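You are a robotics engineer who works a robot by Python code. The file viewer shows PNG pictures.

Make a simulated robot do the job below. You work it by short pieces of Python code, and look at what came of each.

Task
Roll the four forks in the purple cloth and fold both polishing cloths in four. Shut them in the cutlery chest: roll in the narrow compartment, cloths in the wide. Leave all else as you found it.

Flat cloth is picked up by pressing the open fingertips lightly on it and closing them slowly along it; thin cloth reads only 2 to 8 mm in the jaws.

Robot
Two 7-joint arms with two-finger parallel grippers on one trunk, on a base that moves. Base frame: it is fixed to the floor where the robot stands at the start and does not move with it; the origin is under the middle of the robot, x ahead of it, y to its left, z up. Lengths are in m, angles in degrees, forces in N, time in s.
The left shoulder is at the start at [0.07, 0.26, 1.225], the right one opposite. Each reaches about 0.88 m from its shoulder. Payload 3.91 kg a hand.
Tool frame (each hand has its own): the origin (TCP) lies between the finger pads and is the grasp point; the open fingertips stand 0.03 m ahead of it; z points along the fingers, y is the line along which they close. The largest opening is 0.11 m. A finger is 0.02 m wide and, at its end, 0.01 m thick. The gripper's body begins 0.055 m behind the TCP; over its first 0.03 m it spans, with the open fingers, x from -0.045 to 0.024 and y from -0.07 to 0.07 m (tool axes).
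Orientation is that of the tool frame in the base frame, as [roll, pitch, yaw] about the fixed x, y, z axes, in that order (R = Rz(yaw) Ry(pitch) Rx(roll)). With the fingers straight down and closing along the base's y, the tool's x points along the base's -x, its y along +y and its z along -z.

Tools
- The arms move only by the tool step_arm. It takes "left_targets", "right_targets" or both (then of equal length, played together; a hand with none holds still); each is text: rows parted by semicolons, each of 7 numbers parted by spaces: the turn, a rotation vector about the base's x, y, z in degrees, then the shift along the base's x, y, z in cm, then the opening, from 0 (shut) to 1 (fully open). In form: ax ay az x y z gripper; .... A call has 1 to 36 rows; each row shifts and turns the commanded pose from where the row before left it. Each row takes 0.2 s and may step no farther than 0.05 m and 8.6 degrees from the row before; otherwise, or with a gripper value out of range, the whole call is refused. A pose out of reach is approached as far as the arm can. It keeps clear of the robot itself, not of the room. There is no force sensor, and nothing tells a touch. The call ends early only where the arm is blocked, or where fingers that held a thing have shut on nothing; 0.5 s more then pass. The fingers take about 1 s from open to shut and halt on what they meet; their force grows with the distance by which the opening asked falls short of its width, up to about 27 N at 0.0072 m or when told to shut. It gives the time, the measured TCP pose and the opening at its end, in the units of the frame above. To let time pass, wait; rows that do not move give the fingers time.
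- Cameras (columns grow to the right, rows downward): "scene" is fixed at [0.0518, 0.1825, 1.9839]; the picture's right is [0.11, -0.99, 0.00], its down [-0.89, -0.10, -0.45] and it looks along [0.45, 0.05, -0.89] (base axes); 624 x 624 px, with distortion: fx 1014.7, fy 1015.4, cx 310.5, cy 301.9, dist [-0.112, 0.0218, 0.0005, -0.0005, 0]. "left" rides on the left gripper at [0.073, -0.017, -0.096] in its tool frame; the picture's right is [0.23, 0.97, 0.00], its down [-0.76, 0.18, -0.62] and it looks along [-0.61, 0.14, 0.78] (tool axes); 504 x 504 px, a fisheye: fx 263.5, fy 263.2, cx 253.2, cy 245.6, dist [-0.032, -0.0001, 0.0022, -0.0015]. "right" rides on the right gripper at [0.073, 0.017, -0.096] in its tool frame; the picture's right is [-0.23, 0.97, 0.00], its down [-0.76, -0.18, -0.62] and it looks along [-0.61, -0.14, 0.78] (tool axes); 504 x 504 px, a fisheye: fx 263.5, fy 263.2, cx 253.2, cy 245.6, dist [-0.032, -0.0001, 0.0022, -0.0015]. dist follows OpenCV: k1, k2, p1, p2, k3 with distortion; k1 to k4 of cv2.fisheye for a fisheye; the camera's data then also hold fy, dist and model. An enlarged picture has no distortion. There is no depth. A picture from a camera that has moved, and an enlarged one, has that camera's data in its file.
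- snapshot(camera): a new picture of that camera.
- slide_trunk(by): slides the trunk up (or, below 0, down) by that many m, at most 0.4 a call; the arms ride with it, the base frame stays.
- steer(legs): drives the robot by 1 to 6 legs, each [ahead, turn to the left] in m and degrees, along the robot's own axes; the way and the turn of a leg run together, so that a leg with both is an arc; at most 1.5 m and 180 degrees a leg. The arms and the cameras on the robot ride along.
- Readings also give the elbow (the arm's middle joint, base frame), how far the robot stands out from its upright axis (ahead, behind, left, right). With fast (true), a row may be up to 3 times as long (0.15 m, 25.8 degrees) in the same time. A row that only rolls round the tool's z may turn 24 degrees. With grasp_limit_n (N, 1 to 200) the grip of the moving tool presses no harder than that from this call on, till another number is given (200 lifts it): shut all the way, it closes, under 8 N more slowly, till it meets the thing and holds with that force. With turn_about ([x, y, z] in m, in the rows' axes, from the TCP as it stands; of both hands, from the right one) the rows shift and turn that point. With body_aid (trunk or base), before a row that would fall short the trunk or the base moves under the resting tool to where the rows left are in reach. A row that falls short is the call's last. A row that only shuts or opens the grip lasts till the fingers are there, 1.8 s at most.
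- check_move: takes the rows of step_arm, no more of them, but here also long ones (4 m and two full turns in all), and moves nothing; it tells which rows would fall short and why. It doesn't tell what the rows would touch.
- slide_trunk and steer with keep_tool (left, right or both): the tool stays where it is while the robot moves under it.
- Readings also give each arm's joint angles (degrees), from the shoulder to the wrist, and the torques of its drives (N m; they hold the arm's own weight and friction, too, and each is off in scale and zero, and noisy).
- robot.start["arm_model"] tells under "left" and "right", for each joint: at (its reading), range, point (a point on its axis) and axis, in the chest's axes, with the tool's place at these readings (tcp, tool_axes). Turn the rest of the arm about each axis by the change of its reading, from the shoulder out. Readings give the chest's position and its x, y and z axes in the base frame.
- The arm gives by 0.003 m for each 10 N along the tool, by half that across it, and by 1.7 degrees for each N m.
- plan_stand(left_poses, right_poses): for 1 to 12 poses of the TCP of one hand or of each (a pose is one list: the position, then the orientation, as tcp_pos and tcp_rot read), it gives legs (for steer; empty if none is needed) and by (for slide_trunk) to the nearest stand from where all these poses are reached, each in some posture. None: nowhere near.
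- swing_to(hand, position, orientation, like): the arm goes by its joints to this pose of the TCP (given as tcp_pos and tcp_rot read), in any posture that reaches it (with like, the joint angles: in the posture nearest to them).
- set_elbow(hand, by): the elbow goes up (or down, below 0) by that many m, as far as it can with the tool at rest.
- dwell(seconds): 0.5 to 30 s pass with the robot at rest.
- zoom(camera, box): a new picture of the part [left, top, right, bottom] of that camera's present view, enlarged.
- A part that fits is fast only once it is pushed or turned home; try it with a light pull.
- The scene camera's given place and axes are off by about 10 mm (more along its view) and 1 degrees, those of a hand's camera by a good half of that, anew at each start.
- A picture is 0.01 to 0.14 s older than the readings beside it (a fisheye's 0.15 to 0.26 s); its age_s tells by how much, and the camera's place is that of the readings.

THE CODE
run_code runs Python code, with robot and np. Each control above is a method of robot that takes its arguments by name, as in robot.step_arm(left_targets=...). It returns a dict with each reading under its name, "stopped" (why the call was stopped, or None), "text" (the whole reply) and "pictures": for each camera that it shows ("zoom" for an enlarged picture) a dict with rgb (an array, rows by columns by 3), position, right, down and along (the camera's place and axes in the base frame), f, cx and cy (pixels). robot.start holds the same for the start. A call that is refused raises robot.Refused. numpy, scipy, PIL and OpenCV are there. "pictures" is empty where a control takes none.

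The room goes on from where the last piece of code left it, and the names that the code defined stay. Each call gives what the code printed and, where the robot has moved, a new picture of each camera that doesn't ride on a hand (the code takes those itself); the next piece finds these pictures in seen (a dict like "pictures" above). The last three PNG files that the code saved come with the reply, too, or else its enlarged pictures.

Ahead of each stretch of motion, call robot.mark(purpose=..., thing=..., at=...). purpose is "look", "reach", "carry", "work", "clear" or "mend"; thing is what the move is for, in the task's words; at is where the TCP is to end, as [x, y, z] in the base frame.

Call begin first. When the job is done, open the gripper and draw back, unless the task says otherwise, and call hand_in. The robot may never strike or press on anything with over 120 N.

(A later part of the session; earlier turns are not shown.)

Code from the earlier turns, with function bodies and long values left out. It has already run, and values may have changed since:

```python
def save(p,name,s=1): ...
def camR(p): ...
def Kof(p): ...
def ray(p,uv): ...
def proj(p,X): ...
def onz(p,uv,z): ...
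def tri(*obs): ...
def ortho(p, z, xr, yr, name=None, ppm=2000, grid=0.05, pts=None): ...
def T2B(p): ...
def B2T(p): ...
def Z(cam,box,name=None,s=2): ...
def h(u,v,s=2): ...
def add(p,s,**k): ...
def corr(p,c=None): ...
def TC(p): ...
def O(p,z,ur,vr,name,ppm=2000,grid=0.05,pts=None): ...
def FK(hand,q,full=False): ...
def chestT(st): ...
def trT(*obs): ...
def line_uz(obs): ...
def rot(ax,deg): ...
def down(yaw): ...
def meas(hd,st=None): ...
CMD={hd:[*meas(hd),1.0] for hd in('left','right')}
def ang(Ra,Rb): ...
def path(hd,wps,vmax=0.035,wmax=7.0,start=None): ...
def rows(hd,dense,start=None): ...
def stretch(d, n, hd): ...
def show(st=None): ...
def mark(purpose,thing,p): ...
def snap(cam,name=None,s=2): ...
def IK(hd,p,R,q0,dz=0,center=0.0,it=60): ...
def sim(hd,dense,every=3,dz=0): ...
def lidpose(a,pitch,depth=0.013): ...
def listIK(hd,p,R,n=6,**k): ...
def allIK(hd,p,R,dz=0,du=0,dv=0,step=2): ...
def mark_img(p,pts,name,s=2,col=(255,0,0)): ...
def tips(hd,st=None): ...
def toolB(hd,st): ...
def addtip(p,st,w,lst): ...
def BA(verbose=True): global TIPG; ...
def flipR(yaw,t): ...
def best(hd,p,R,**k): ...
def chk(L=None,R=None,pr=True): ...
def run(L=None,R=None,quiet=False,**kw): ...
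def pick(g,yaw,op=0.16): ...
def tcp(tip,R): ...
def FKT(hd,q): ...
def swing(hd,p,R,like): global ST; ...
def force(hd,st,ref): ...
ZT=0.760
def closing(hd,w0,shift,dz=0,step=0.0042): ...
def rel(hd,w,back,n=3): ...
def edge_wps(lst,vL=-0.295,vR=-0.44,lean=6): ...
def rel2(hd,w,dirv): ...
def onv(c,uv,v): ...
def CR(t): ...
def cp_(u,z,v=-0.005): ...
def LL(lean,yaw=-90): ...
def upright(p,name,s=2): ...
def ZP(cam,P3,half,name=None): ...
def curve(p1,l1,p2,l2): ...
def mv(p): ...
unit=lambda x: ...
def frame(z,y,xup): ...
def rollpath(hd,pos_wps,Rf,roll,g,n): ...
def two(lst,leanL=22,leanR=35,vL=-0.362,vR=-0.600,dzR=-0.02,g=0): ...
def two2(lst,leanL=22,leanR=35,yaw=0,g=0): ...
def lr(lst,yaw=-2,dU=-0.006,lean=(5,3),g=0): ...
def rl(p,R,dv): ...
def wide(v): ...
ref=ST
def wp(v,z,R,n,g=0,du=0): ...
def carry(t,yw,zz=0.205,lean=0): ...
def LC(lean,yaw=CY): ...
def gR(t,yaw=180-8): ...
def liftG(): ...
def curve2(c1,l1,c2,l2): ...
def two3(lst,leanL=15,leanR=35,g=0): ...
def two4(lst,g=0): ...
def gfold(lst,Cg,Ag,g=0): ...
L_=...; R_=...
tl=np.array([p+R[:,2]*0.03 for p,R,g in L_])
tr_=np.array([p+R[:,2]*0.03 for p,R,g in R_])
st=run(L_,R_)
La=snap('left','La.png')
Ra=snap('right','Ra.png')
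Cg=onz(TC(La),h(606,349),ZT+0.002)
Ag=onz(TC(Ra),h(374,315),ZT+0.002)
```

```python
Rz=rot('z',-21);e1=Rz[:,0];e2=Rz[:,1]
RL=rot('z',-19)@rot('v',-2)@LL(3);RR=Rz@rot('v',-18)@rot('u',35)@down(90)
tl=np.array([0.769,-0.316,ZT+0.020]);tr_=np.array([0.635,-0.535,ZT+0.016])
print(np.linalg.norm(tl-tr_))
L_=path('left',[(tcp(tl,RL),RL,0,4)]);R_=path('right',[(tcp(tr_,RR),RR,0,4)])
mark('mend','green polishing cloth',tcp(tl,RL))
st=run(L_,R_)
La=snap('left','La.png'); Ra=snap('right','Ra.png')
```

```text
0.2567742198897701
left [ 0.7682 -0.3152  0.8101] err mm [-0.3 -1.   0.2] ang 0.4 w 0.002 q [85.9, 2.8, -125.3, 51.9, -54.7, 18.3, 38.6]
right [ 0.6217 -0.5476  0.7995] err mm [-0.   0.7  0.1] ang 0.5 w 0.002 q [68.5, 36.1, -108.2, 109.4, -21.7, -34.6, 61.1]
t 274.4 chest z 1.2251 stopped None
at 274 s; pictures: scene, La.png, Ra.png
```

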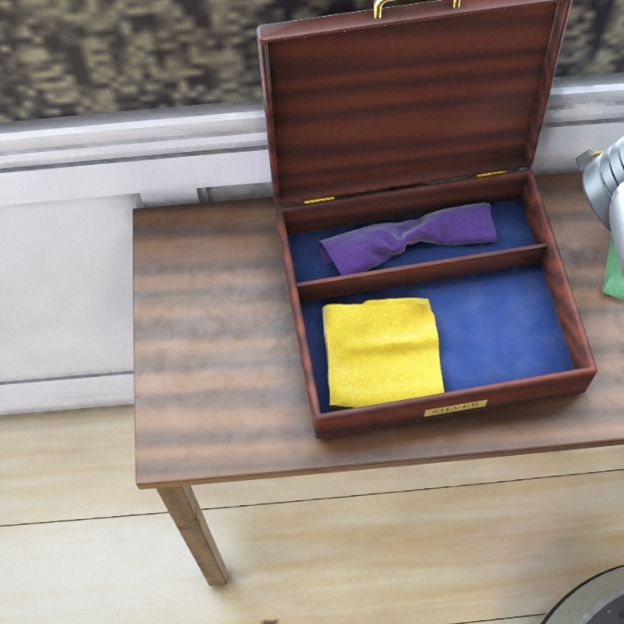

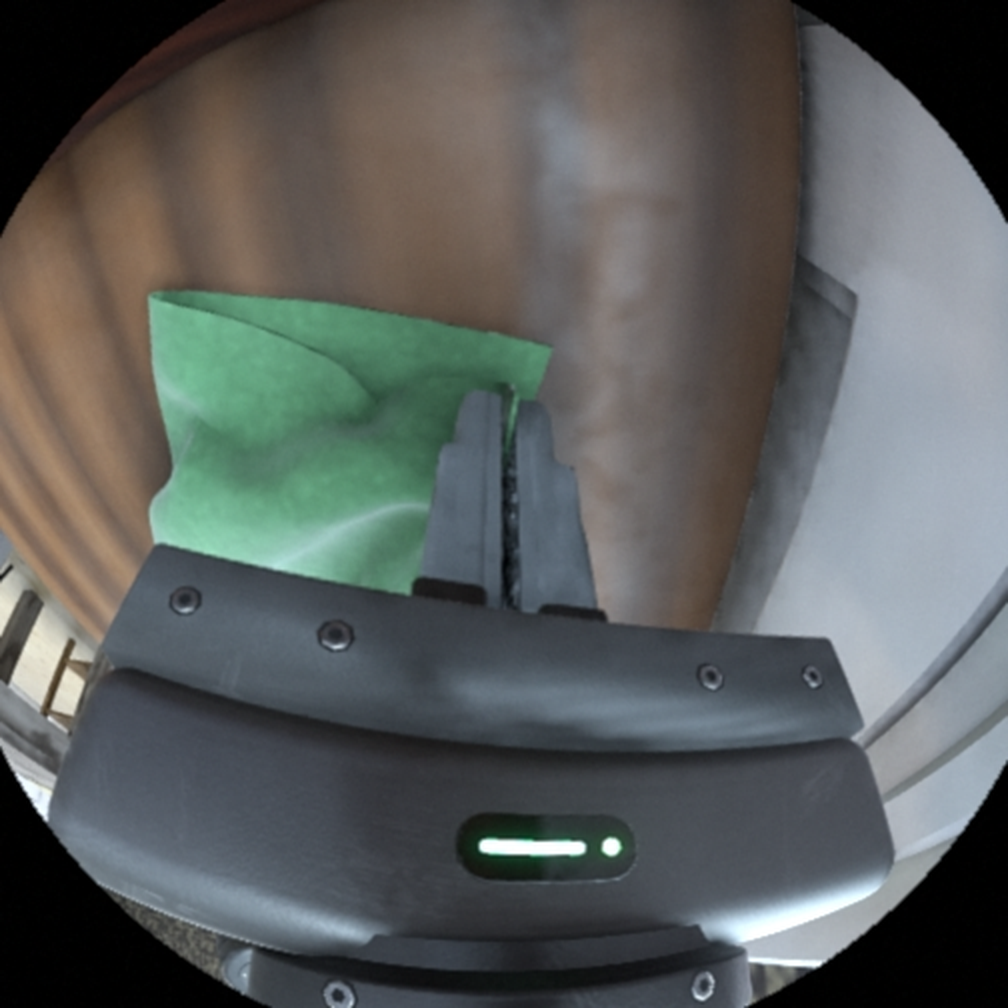

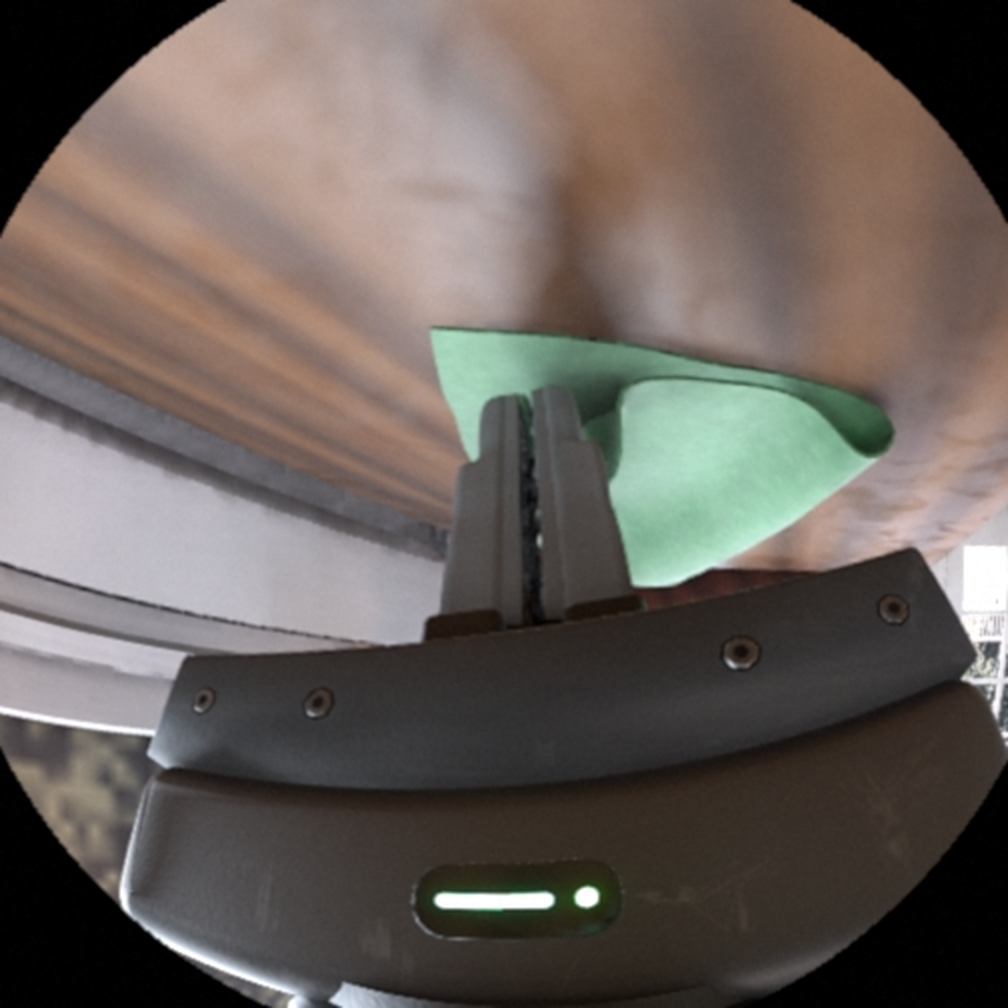

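```python
Cg=onz(TC(La),h(552,349),ZT+0.002);Ag=onz(TC(Ra),h(430,328),ZT+0.002);print(Cg,Ag,np.linalg.norm(Cg-Ag),np.degrees(np.arctan2(Cg[0]-Ag[0],Cg[1]-Ag[1])))
print(onz(TC(La),h(148,295),ZT+0.006),onz(TC(Ra),h(893,432),ZT+0.008))
O(La,ZT+0.004,(0.54,0.80),(-0.48,-0.22),'OL.png',3500,0.02)
for ln in (-12,-18,-24):
  for t in (0,8):
    for tip in ([0.75,-0.315,0.012],[0.71,-0.33,0.012],[0.62,-0.28,0.125]):
        RL=rot('z',-20)@rot('v',-t)@LL(ln)
        import io,contextlib
        with contextlib.redirect_stdout(io.StringIO()): ok=chk(path('left',[(tcp(np.array(tip)+[0,0,ZT],RL),RL,0)]),None,False)
        print(ln,t,tip,ok)
```

```text
[ 0.78651299 -0.30360805  0.762     ] [ 0.65021973 -0.56624613  0.762     ] 0.29589628359150527 27.426578342552467
[ 0.66472433 -0.25708061  0.766     ] [ 0.53534324 -0.50400325  0.768     ]
-12 0 [0.75, -0.315, 0.012] True
-12 0 [0.71, -0.33, 0.012] True
-12 0 [0.62, -0.28, 0.125] True
-12 8 [0.75, -0.315, 0.012] True
-12 8 [0.71, -0.33, 0.012] True
-12 8 [0.62, -0.28, 0.125] True
-18 0 [0.75, -0.315, 0.012] True
-18 0 [0.71, -0.33, 0.012] True
-18 0 [0.62, -0.28, 0.125] True
-18 8 [0.75, -0.315, 0.012] True
-18 8 [0.71, -0.33, 0.012] True
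-18 8 [0.62, -0.28, 0.125] True
-24 0 [0.75, -0.315, 0.012] True
-24 0 [0.71, -0.33, 0.012] True
-24 0 [0.62, -0.28, 0.125] True
-24 8 [0.75, -0.315, 0.012] True
-24 8 [0.71, -0.33, 0.012] True
-24 8 [0.62, -0.28, 0.125] True
at 274 s; pictures: scene, OL.png
```

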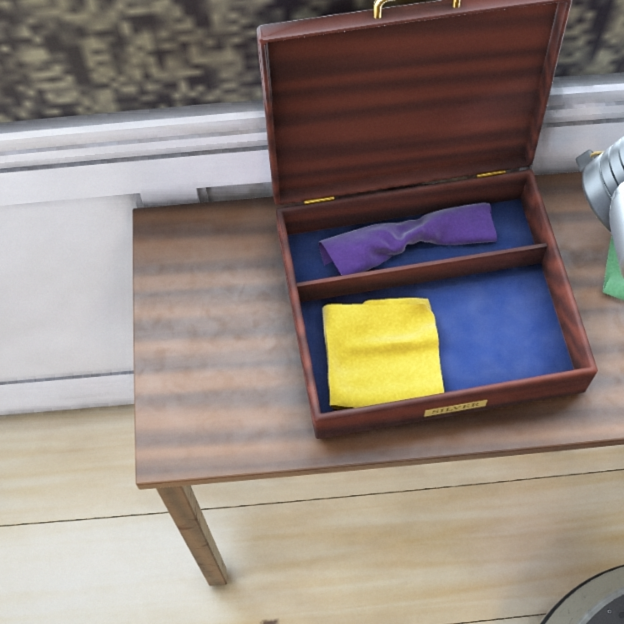

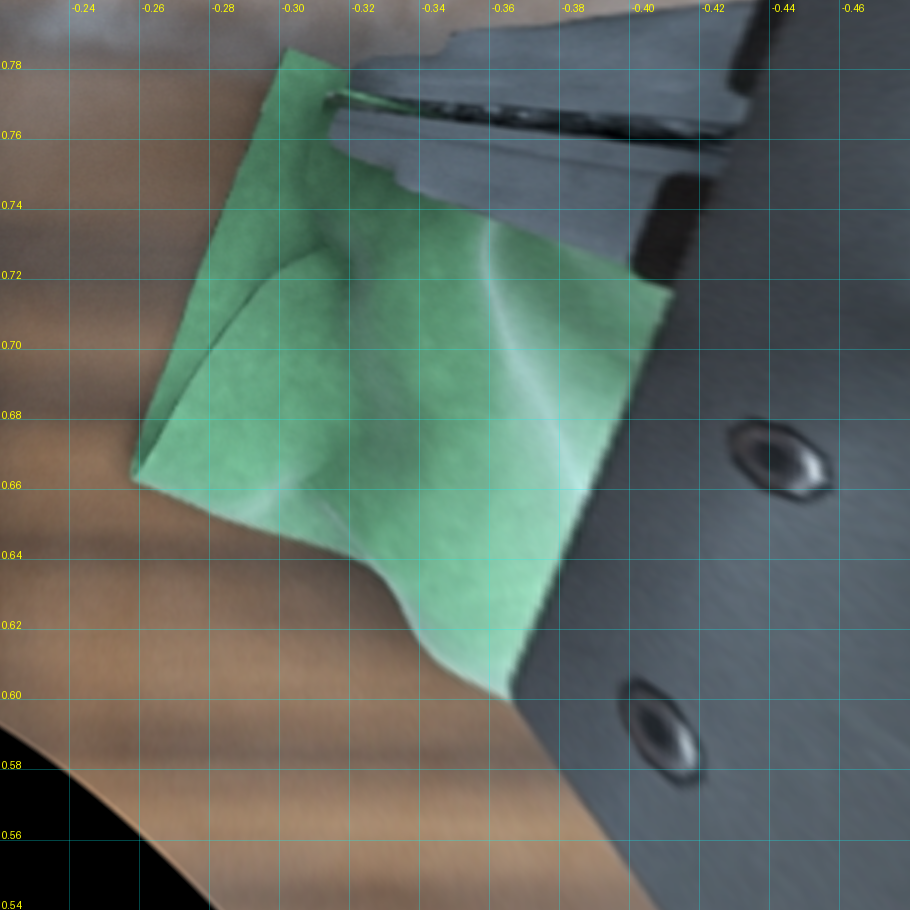

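```python
def gpose(tl,tr_,yaw,tL,ll,tR,lr_,n,g=0):
    Rz=rot('z',yaw);RL=Rz@rot('v',-tL)@LL(ll);RR=Rz@rot('v',-tR)@rot('u',lr_)@down(90)
    return (tcp(np.array(tl)+[0,0,ZT],RL),RL,g,n),(tcp(np.array(tr_)+[0,0,ZT],RR),RR,g,n)
def gpath(lst):
    w=[gpose(*a) for a in lst];L=path('left',[a for a,b in w]);R=path('right',[b for a,b in w])
    tl=np.array([p+R_[:,2]*0.03 for p,R_,g in L]);tr_=np.array([p+R_[:,2]*0.03 for p,R_,g in R])
    print(np.linalg.norm(tl-tr_,axis=1).round(3));return L,R
L_,R_=gpath([([0.735,-0.305,0.10],[0.622,-0.533,0.08],-22,0,-10,16,38,3),
             ([0.675,-0.305,0.19],[0.607,-0.551,0.168],-14,0,-24,15,42,4),
             ([0.615,-0.312,0.185],[0.582,-0.565,0.165],-7,0,-24,15,42,3)])
mark('mend','green polishing cloth',L_[-1][0])
st=run(L_,R_)
La=snap('left','La.png'); Ra=snap('right','Ra.png')
```

```text
[0.258 0.257 0.255 0.254 0.254 0.255 0.256 0.256 0.256 0.256]
left [ 0.6136 -0.3245  0.9726] err mm [ 0.1 -0.3  0.2] ang 0.4 w 0.002 q [113.7, -6.9, -128.1, 99.8, -71.7, 19.0, 91.5]
right [ 0.574  -0.5835  0.9468] err mm [0.2 0.8 0.3] ang 0.7 w 0.002 q [84.8, 51.8, -104.2, 127.6, -32.4, -13.7, 63.4]
t 277.0 chest z 1.2255 stopped None
at 277 s; pictures: scene, La.png, Ra.png
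```

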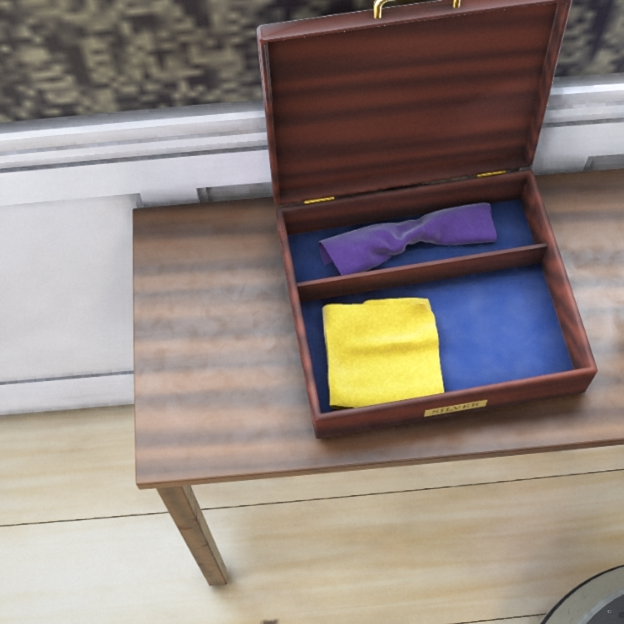

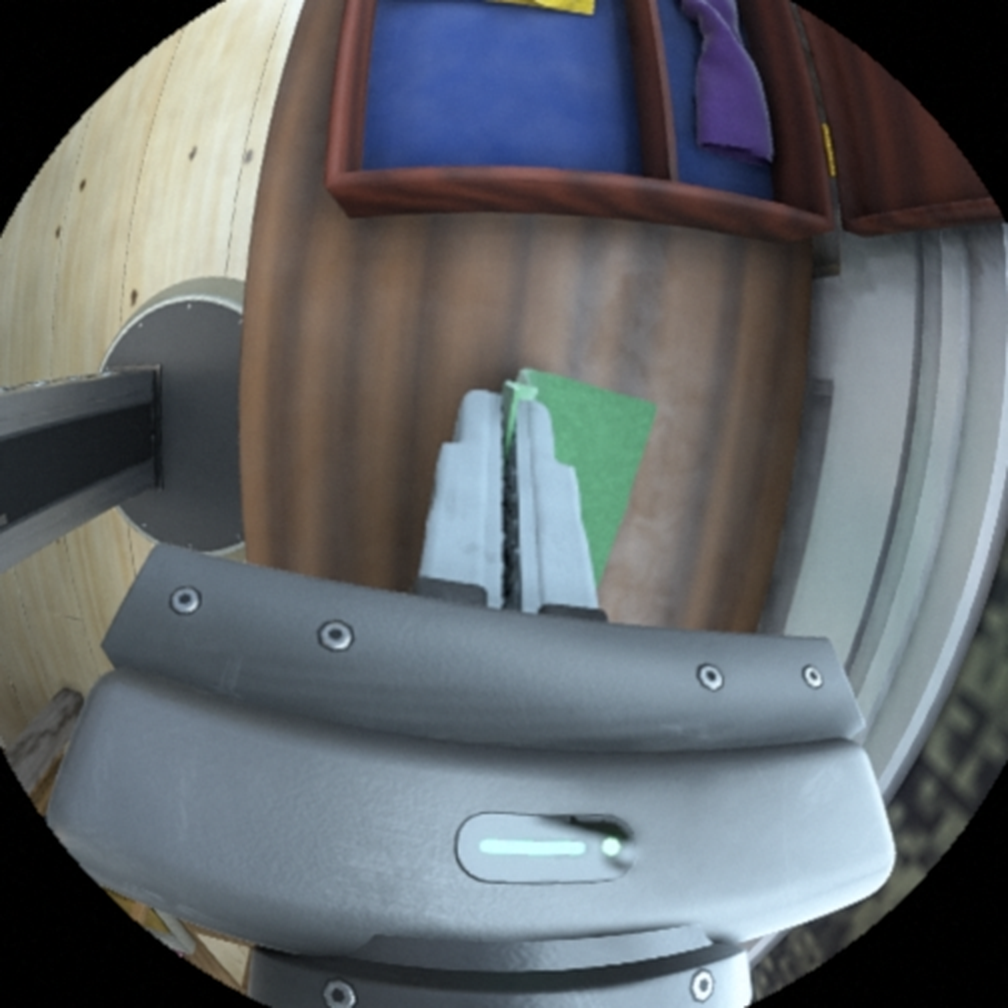

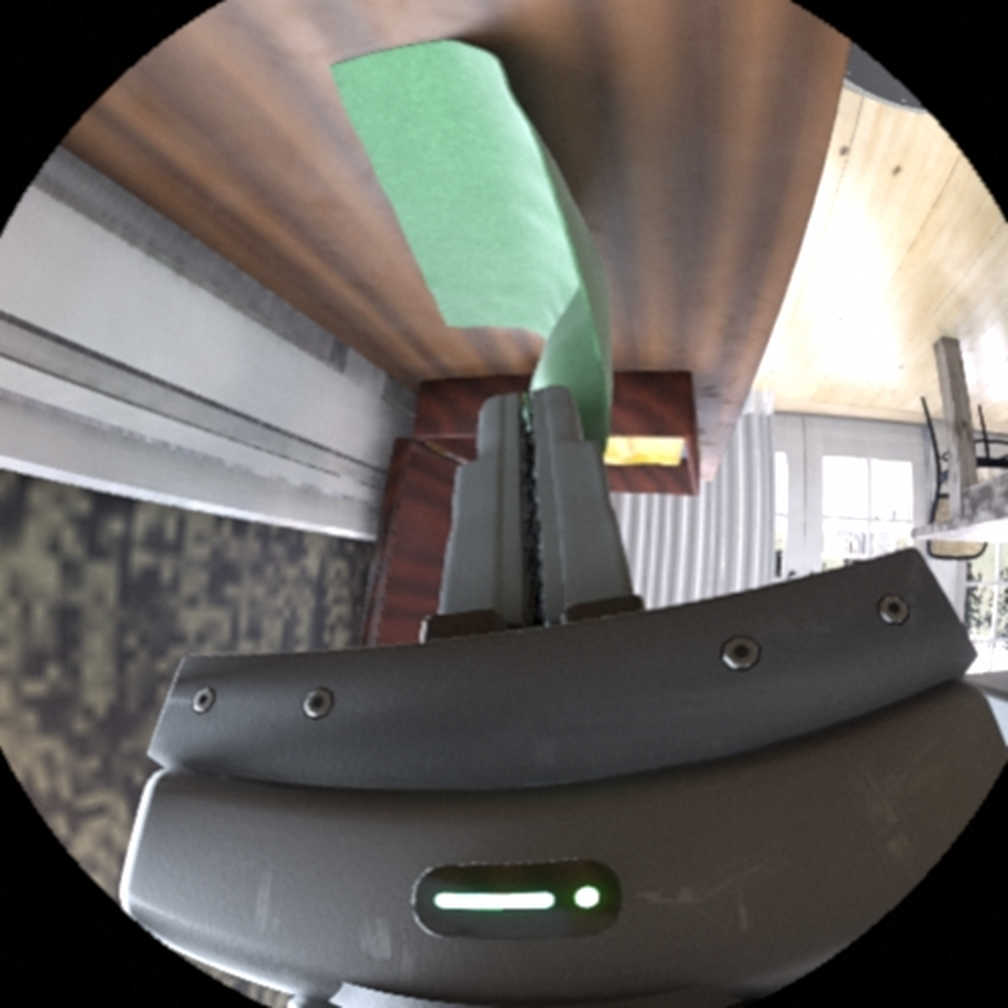

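```python
Cg=onz(TC(La),h(656,405),ZT+0.002);Ag=onz(TC(Ra),h(331,66),ZT+0.002);print(Cg,onz(TC(Ra),h(448,325),ZT+0.002),Ag,np.linalg.norm(Cg-Ag),np.degrees(np.arctan2(Cg[0]-Ag[0],Cg[1]-Ag[1])))
print([onz(TC(La),h(*x),ZT+0.002).round(3) for x in [(600,388),(560,376),(526,369)]],[onz(TC(Ra),h(*x),ZT+0.002).round(3) for x in [(390,48),(450,40),(495,55)]])
yaw=-np.degrees(np.arctan2(Cg[0]-Ag[0],Cg[1]-Ag[1]));Rz=rot('z',yaw)
for hd,c in(('left',Cg),('right',Ag)):
    p,R,_=CMD[hd];print(hd,(Rz.T@(p+R[:,2]*0.03-c)).round(3))
Z1=Z('left',[215,160,345,290],'Z1.png');Z2=Z('right',[160,10,340,230],'Z2.png')
```

```text
[ 0.73710415 -0.31405984  0.762     ] [ 0.73633925 -0.32055989  0.762     ] [ 0.6784528  -0.59967133  0.762     ] 0.29157143564660687 11.604567158319279
[array([ 0.696, -0.307,  0.762]), array([ 0.669, -0.301,  0.762]), array([ 0.647, -0.298,  0.762])] [array([ 0.648, -0.598,  0.762]), array([ 0.622, -0.593,  0.762]), array([ 0.607, -0.58 ,  0.762])]
left [-0.12  -0.023  0.183]
right [-0.101  0.015  0.163]
at 277 s; pictures: Z1.png, Z2.png
```

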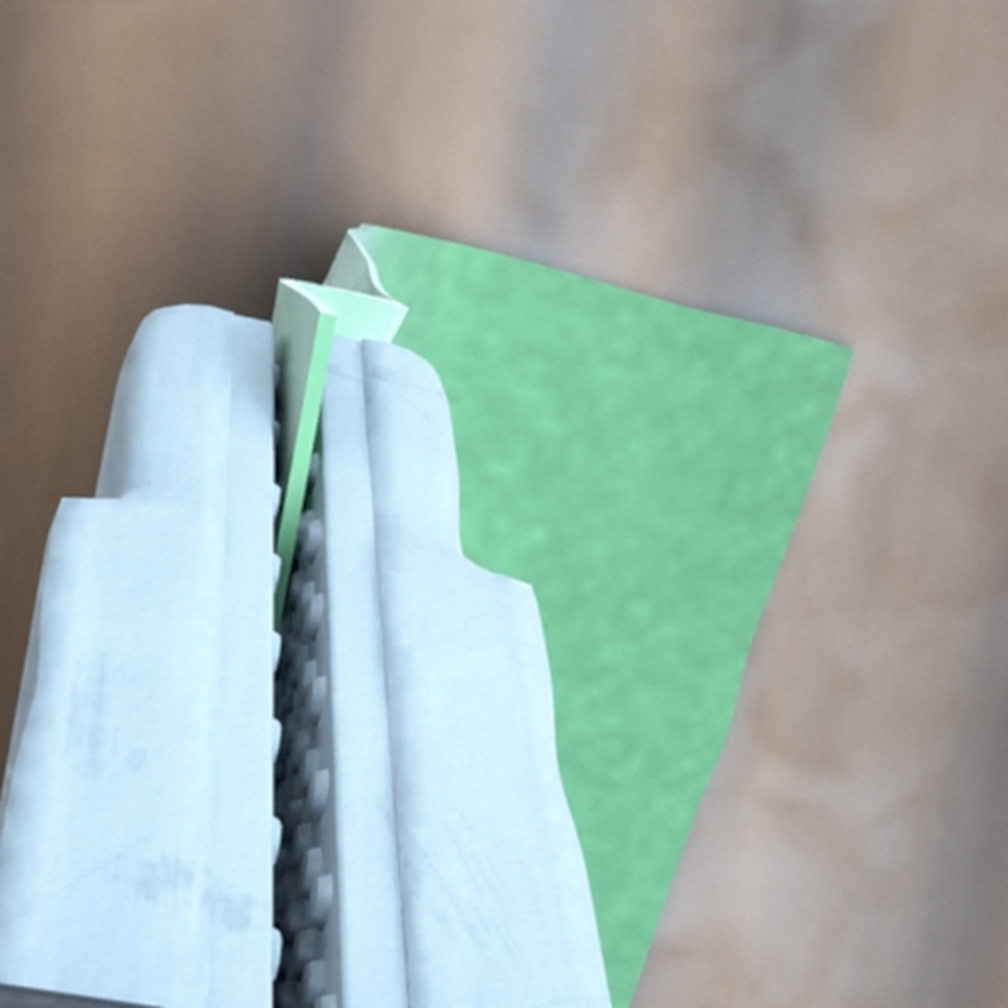

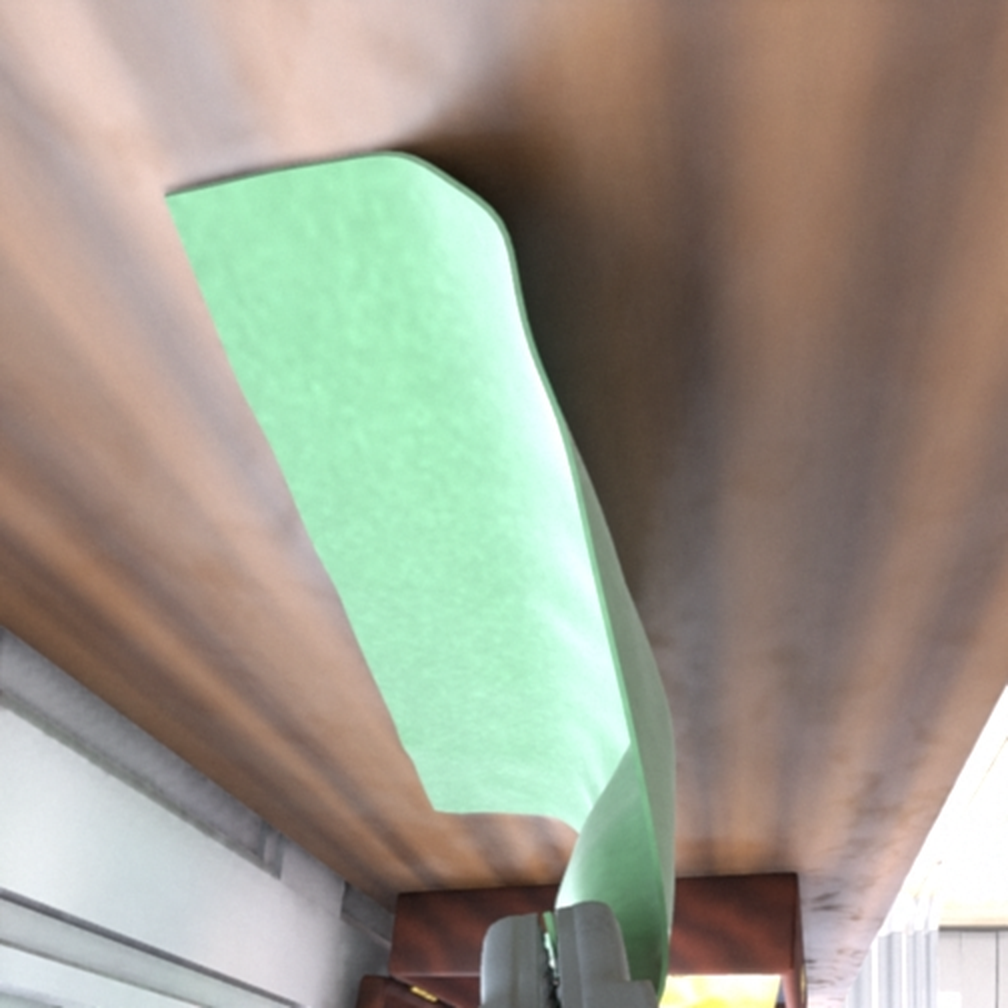

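```python
L_,R_=gfold([((-0.150,-0.020,0.152),(-0.128,0.018,0.122),0,-24,15,42,3),
             ((-0.160,-0.018,0.122),(-0.138,0.020,0.090),-8,-24,15,42,3),
             ((-0.125,-0.017,0.120),(-0.112,0.021,0.086),-12,-24,16,42,2),
             ((-0.080,-0.016,0.104),(-0.088,0.022,0.070),-10,-24,17,40,2)],Cg,Ag)
tl=np.array([p+R[:,2]*0.03 for p,R,g in L_]);tr_=np.array([p+R[:,2]*0.03 for p,R,g in R_]);print(np.linalg.norm(tl-tr_,axis=1).round(3))
mark('work','green polishing cloth',L_[-1][0])
st=run(L_,R_)
La=snap('left','La.png'); Ra=snap('right','Ra.png')
```

```text
[0.256 0.256 0.256 0.256 0.256 0.257 0.257 0.256 0.256 0.256]
left [ 0.6581 -0.3275  0.8905] err mm [ 0.4 -0.9 -0.5] ang 0.7 w 0.002 q [100.2, -12.6, -136.7, 74.1, -72.3, 24.5, 67.4]
right [ 0.5858 -0.577   0.852 ] err mm [-0.4  1.   0. ] ang 0.7 w 0.002 q [71.5, 47.2, -106.2, 119.0, -22.4, -23.7, 52.9]
t 279.8 chest z 1.2257 stopped None
at 280 s; pictures: scene, La.png, Ra.png
```

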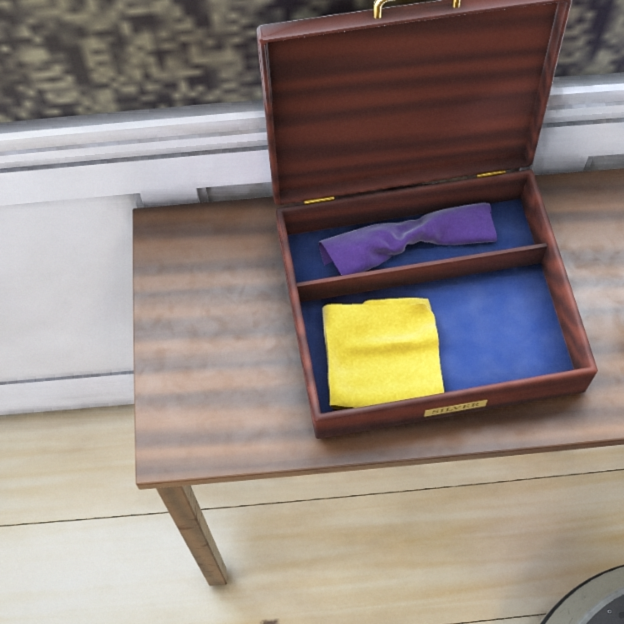

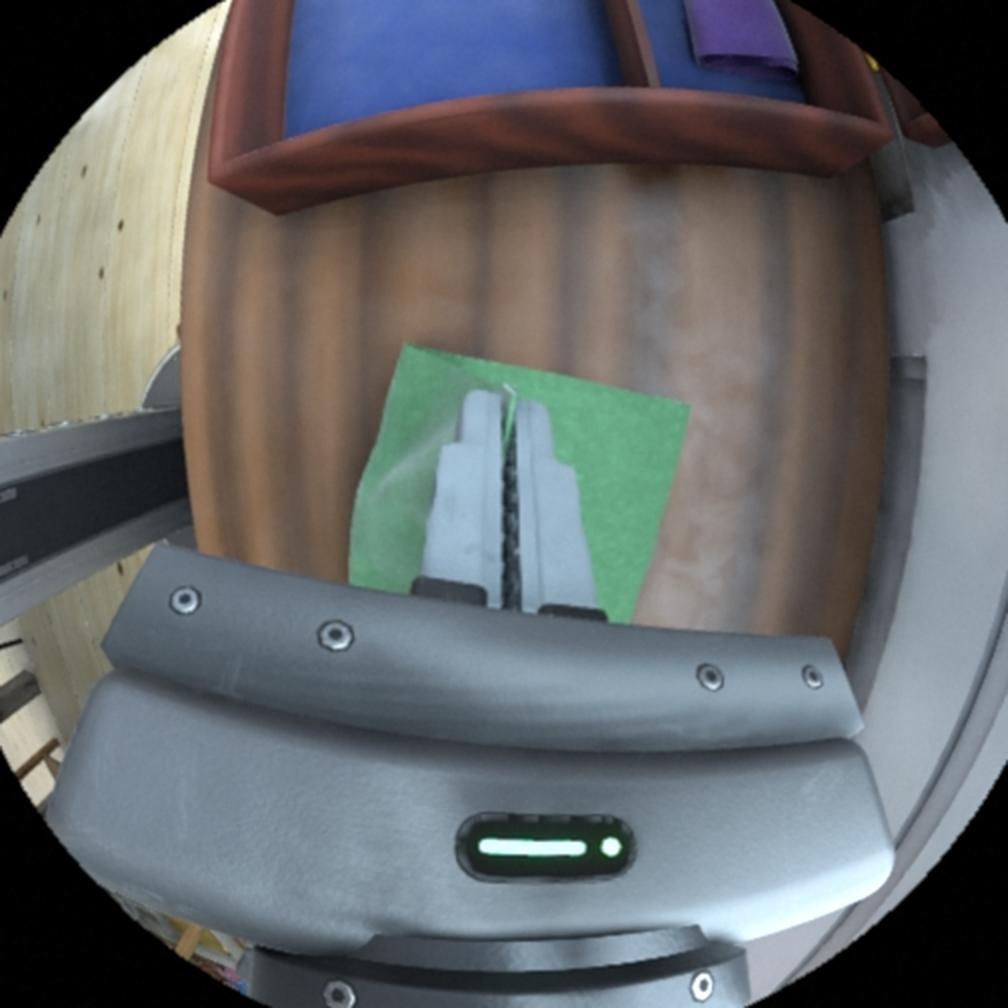

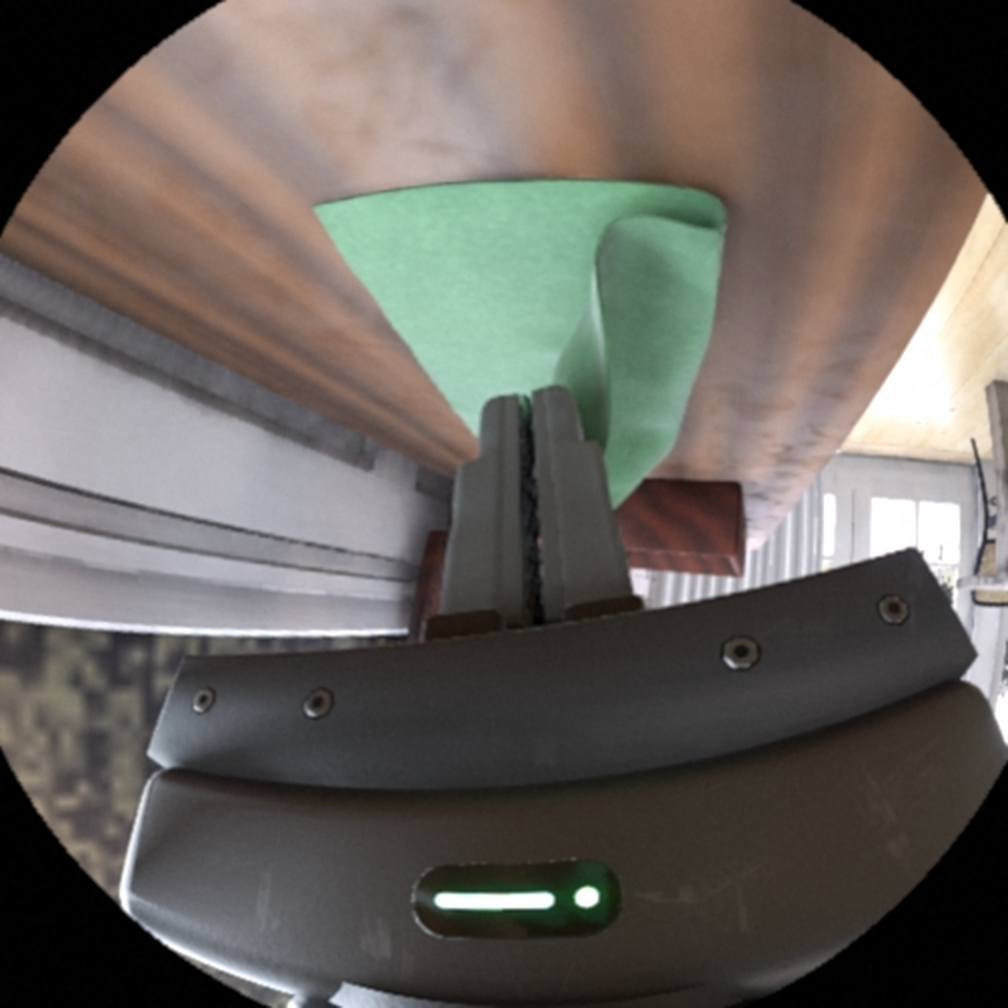

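```python
def status(pc,pa,fl,fr):
    global Cg,Ag
    Cg=onz(TC(La),h(*pc),ZT+0.002);Ag=onz(TC(Ra),h(*pa),ZT+0.002)
    yaw=-np.degrees(np.arctan2(Cg[0]-Ag[0],Cg[1]-Ag[1]));Rz=rot('z',yaw);print(Cg.round(3),Ag.round(3),np.linalg.norm(Cg-Ag).round(3),round(yaw,1))
    print('folds',(Rz.T@(onz(TC(La),h(*fl),ZT+0.006)-Cg)).round(3),(Rz.T@(onz(TC(Ra),h(*fr),ZT+0.007)-Ag)).round(3))
    for hd,c in(('left',Cg),('right',Ag)):
        p,R,_=CMD[hd];print(hd,(Rz.T@(p+R[:,2]*0.03-c)).round(3))
status((690,406),(314,207),(405,344),(726,212))
Z1=Z('left',[165,150,355,310],'Z1.png');Z2=Z('right',[240,80,390,270],'Z2.png')
```

```text
[ 0.74  -0.315  0.762] [ 0.672 -0.597  0.762] 0.29 -13.6
folds [-0.141 -0.003  0.004] [-0.133 -0.005  0.005]
left [-0.082 -0.019  0.102]
right [-0.082  0.017  0.068]
at 280 s; pictures: Z1.png, Z2.png
```

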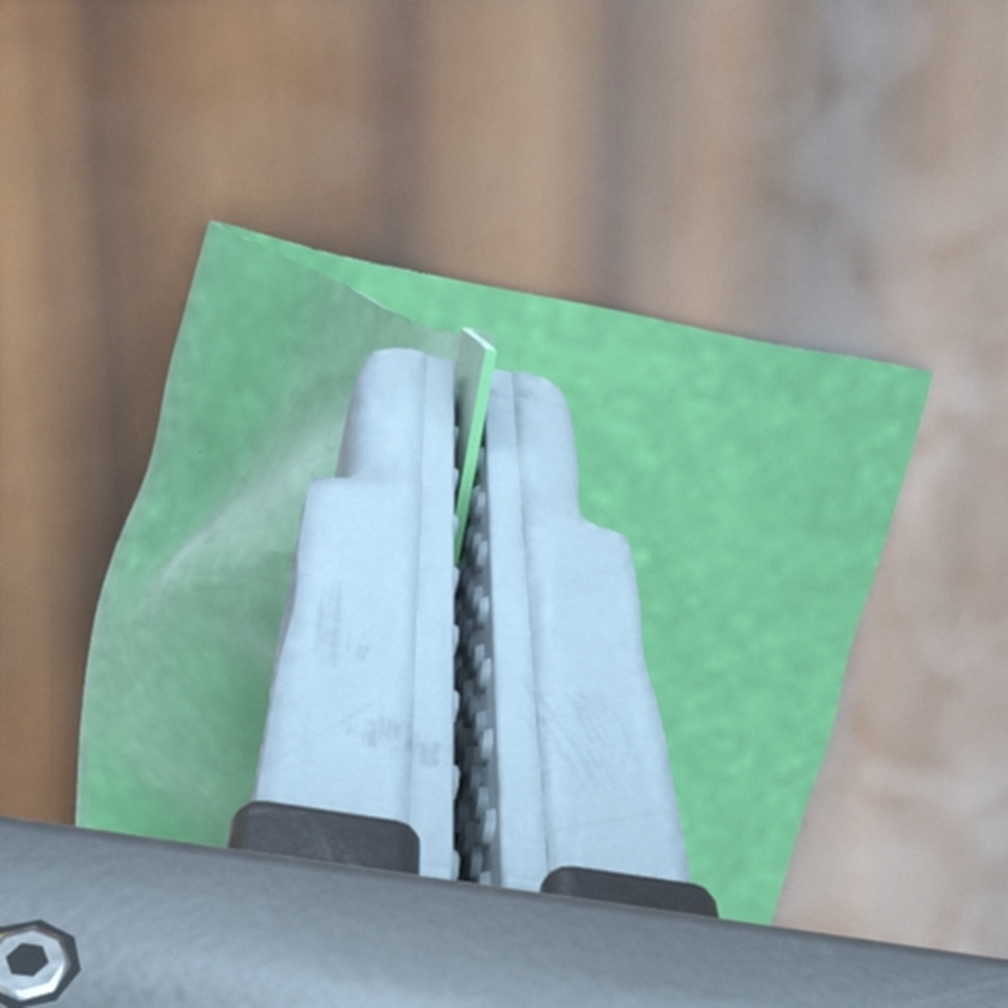

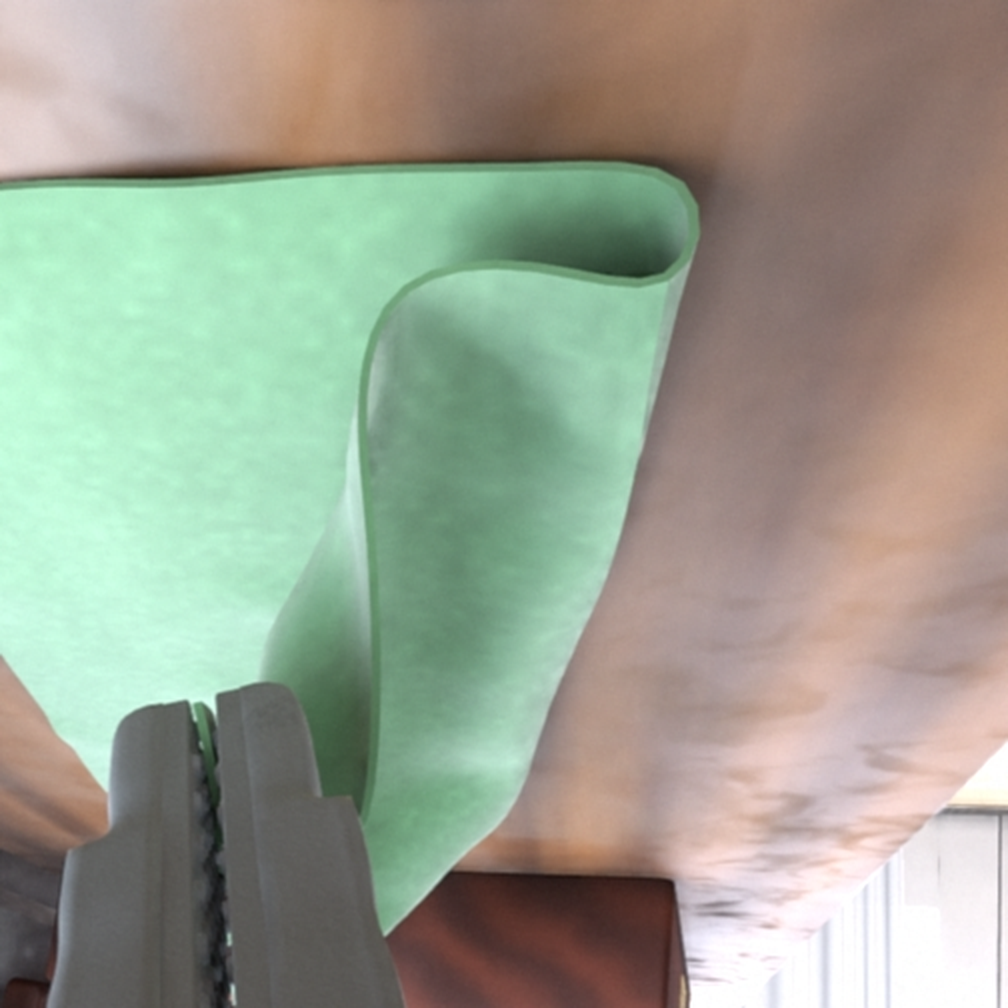

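```python
L_,R_=gfold([((-0.125,-0.018,0.130),(-0.118,0.018,0.102),-8,-24,15,42,2),
             ((-0.160,-0.018,0.116),(-0.150,0.019,0.078),-8,-24,15,42,3),
             ((-0.160,-0.018,0.110),(-0.148,0.019,0.070),-10,-24,15,42,1),
             ((-0.122,-0.017,0.110),(-0.118,0.020,0.072),-12,-24,16,42,2),
             ((-0.078,-0.016,0.094),(-0.092,0.021,0.058),-10,-24,17,40,2),
             ((-0.044,-0.015,0.060),(-0.074,0.022,0.038),-5,-24,18,37,2)],Cg,Ag)
tl=np.array([p+R[:,2]*0.03 for p,R,g in L_]);tr_=np.array([p+R[:,2]*0.03 for p,R,g in R_]);print(np.linalg.norm(tl-tr_,axis=1).round(3))
mark('mend','green polishing cloth',L_[-1][0])
st=run(L_,R_)
La=snap('left','La.png'); Ra=snap('right','Ra.png')
```

```text
[0.256 0.256 0.256 0.256 0.256 0.256 0.256 0.256 0.256 0.256 0.256 0.256]
left [ 0.6938 -0.3317  0.8474] err mm [ 0.5 -0.4  0.1] ang 0.3 w 0.002 q [93.2, -13.9, -138.1, 62.8, -71.4, 18.1, 62.2]
right [ 0.5938 -0.5726  0.8212] err mm [-0.1  1.   0.4] ang 0.5 w 0.002 q [69.2, 43.8, -107.5, 115.6, -21.0, -28.3, 52.5]
t 283.1 chest z 1.2242 stopped None
at 283 s; pictures: scene, La.png, Ra.png
```

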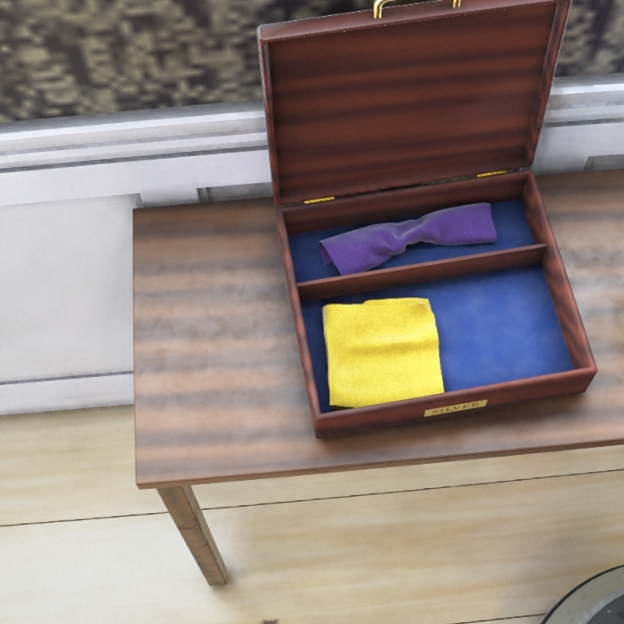

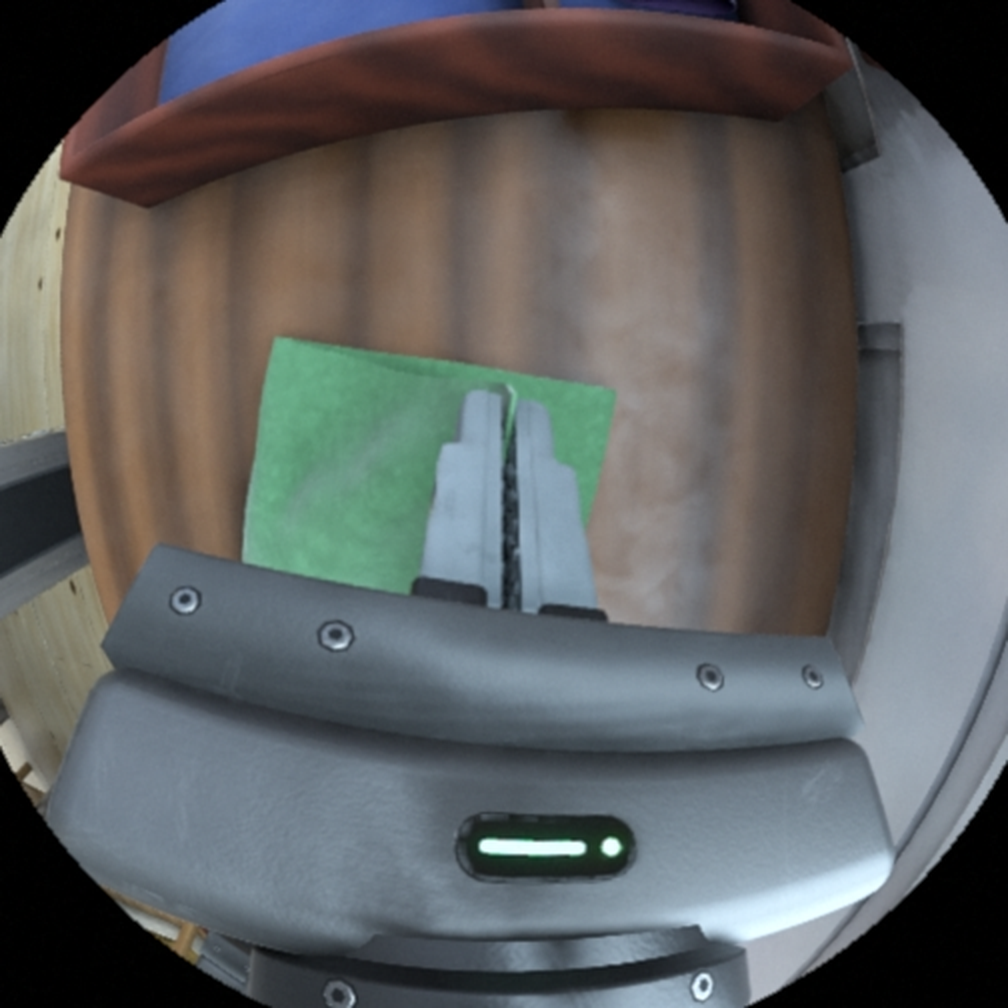

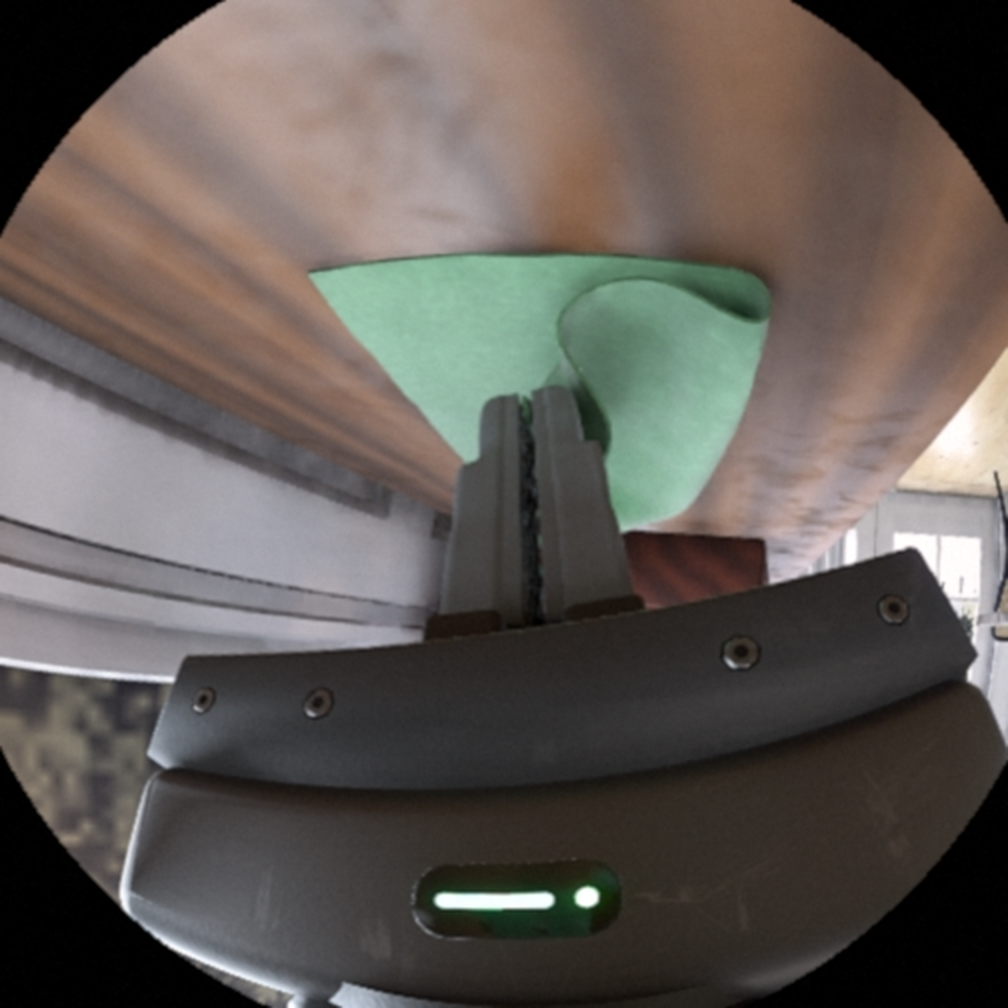

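```python
status((616,391),(308,274),(276,337),(771,300))
Z2=Z('right',[240,110,410,280],'Z2.png')
```

```text
[ 0.741 -0.314  0.762] [ 0.673 -0.596  0.762] 0.29 -13.7
folds [-0.141 -0.003  0.004] [-0.136 -0.004  0.005]
left [-0.045 -0.016  0.058]
right [-0.074  0.021  0.036]
at 283 s; pictures: Z2.png
```

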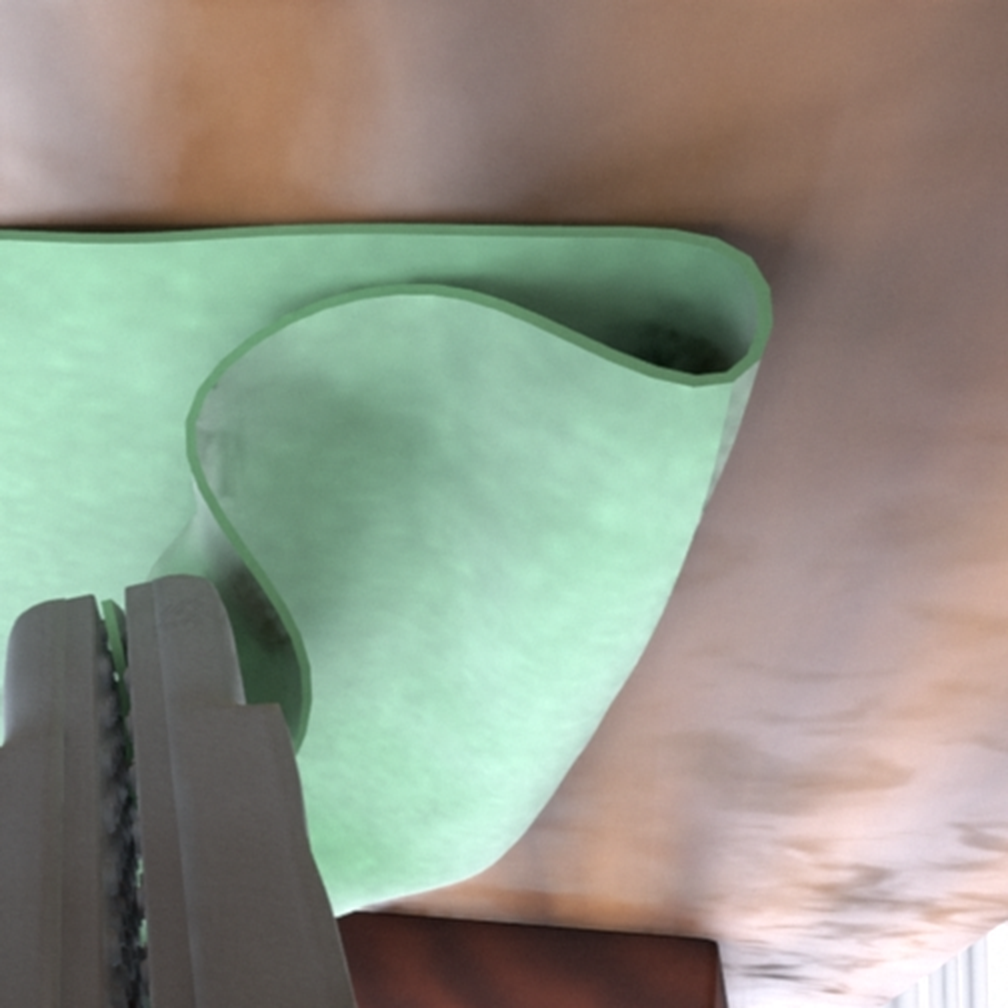

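```python
L_,R_=gfold([((-0.028,-0.014,0.032),(-0.060,0.022,0.024),-1,-24,18,35,2),
             ((-0.022,-0.014,0.013),(-0.050,0.022,0.014),2,-22,18,35,2)],Cg,Ag)
mark('work','green polishing cloth',L_[-1][0])
st=run(L_,R_)
La=snap('left','La.png'); Ra=snap('right','Ra.png')
```

```text
left [ 0.7124 -0.3347  0.8008] err mm [-0.5 -1.7  0. ] ang 0.3 w 0.002 q [85.9, -11.2, -133.4, 57.6, -69.4, 5.5, 60.8]
right [ 0.6173 -0.5772  0.7966] err mm [-0.4  0.5 -0.8] ang 0.1 w 0.002 q [67.8, 41.3, -107.5, 108.5, -20.6, -25.7, 50.9]
t 284.4 chest z 1.2257 stopped None
at 284 s; pictures: scene, La.png, Ra.png
```

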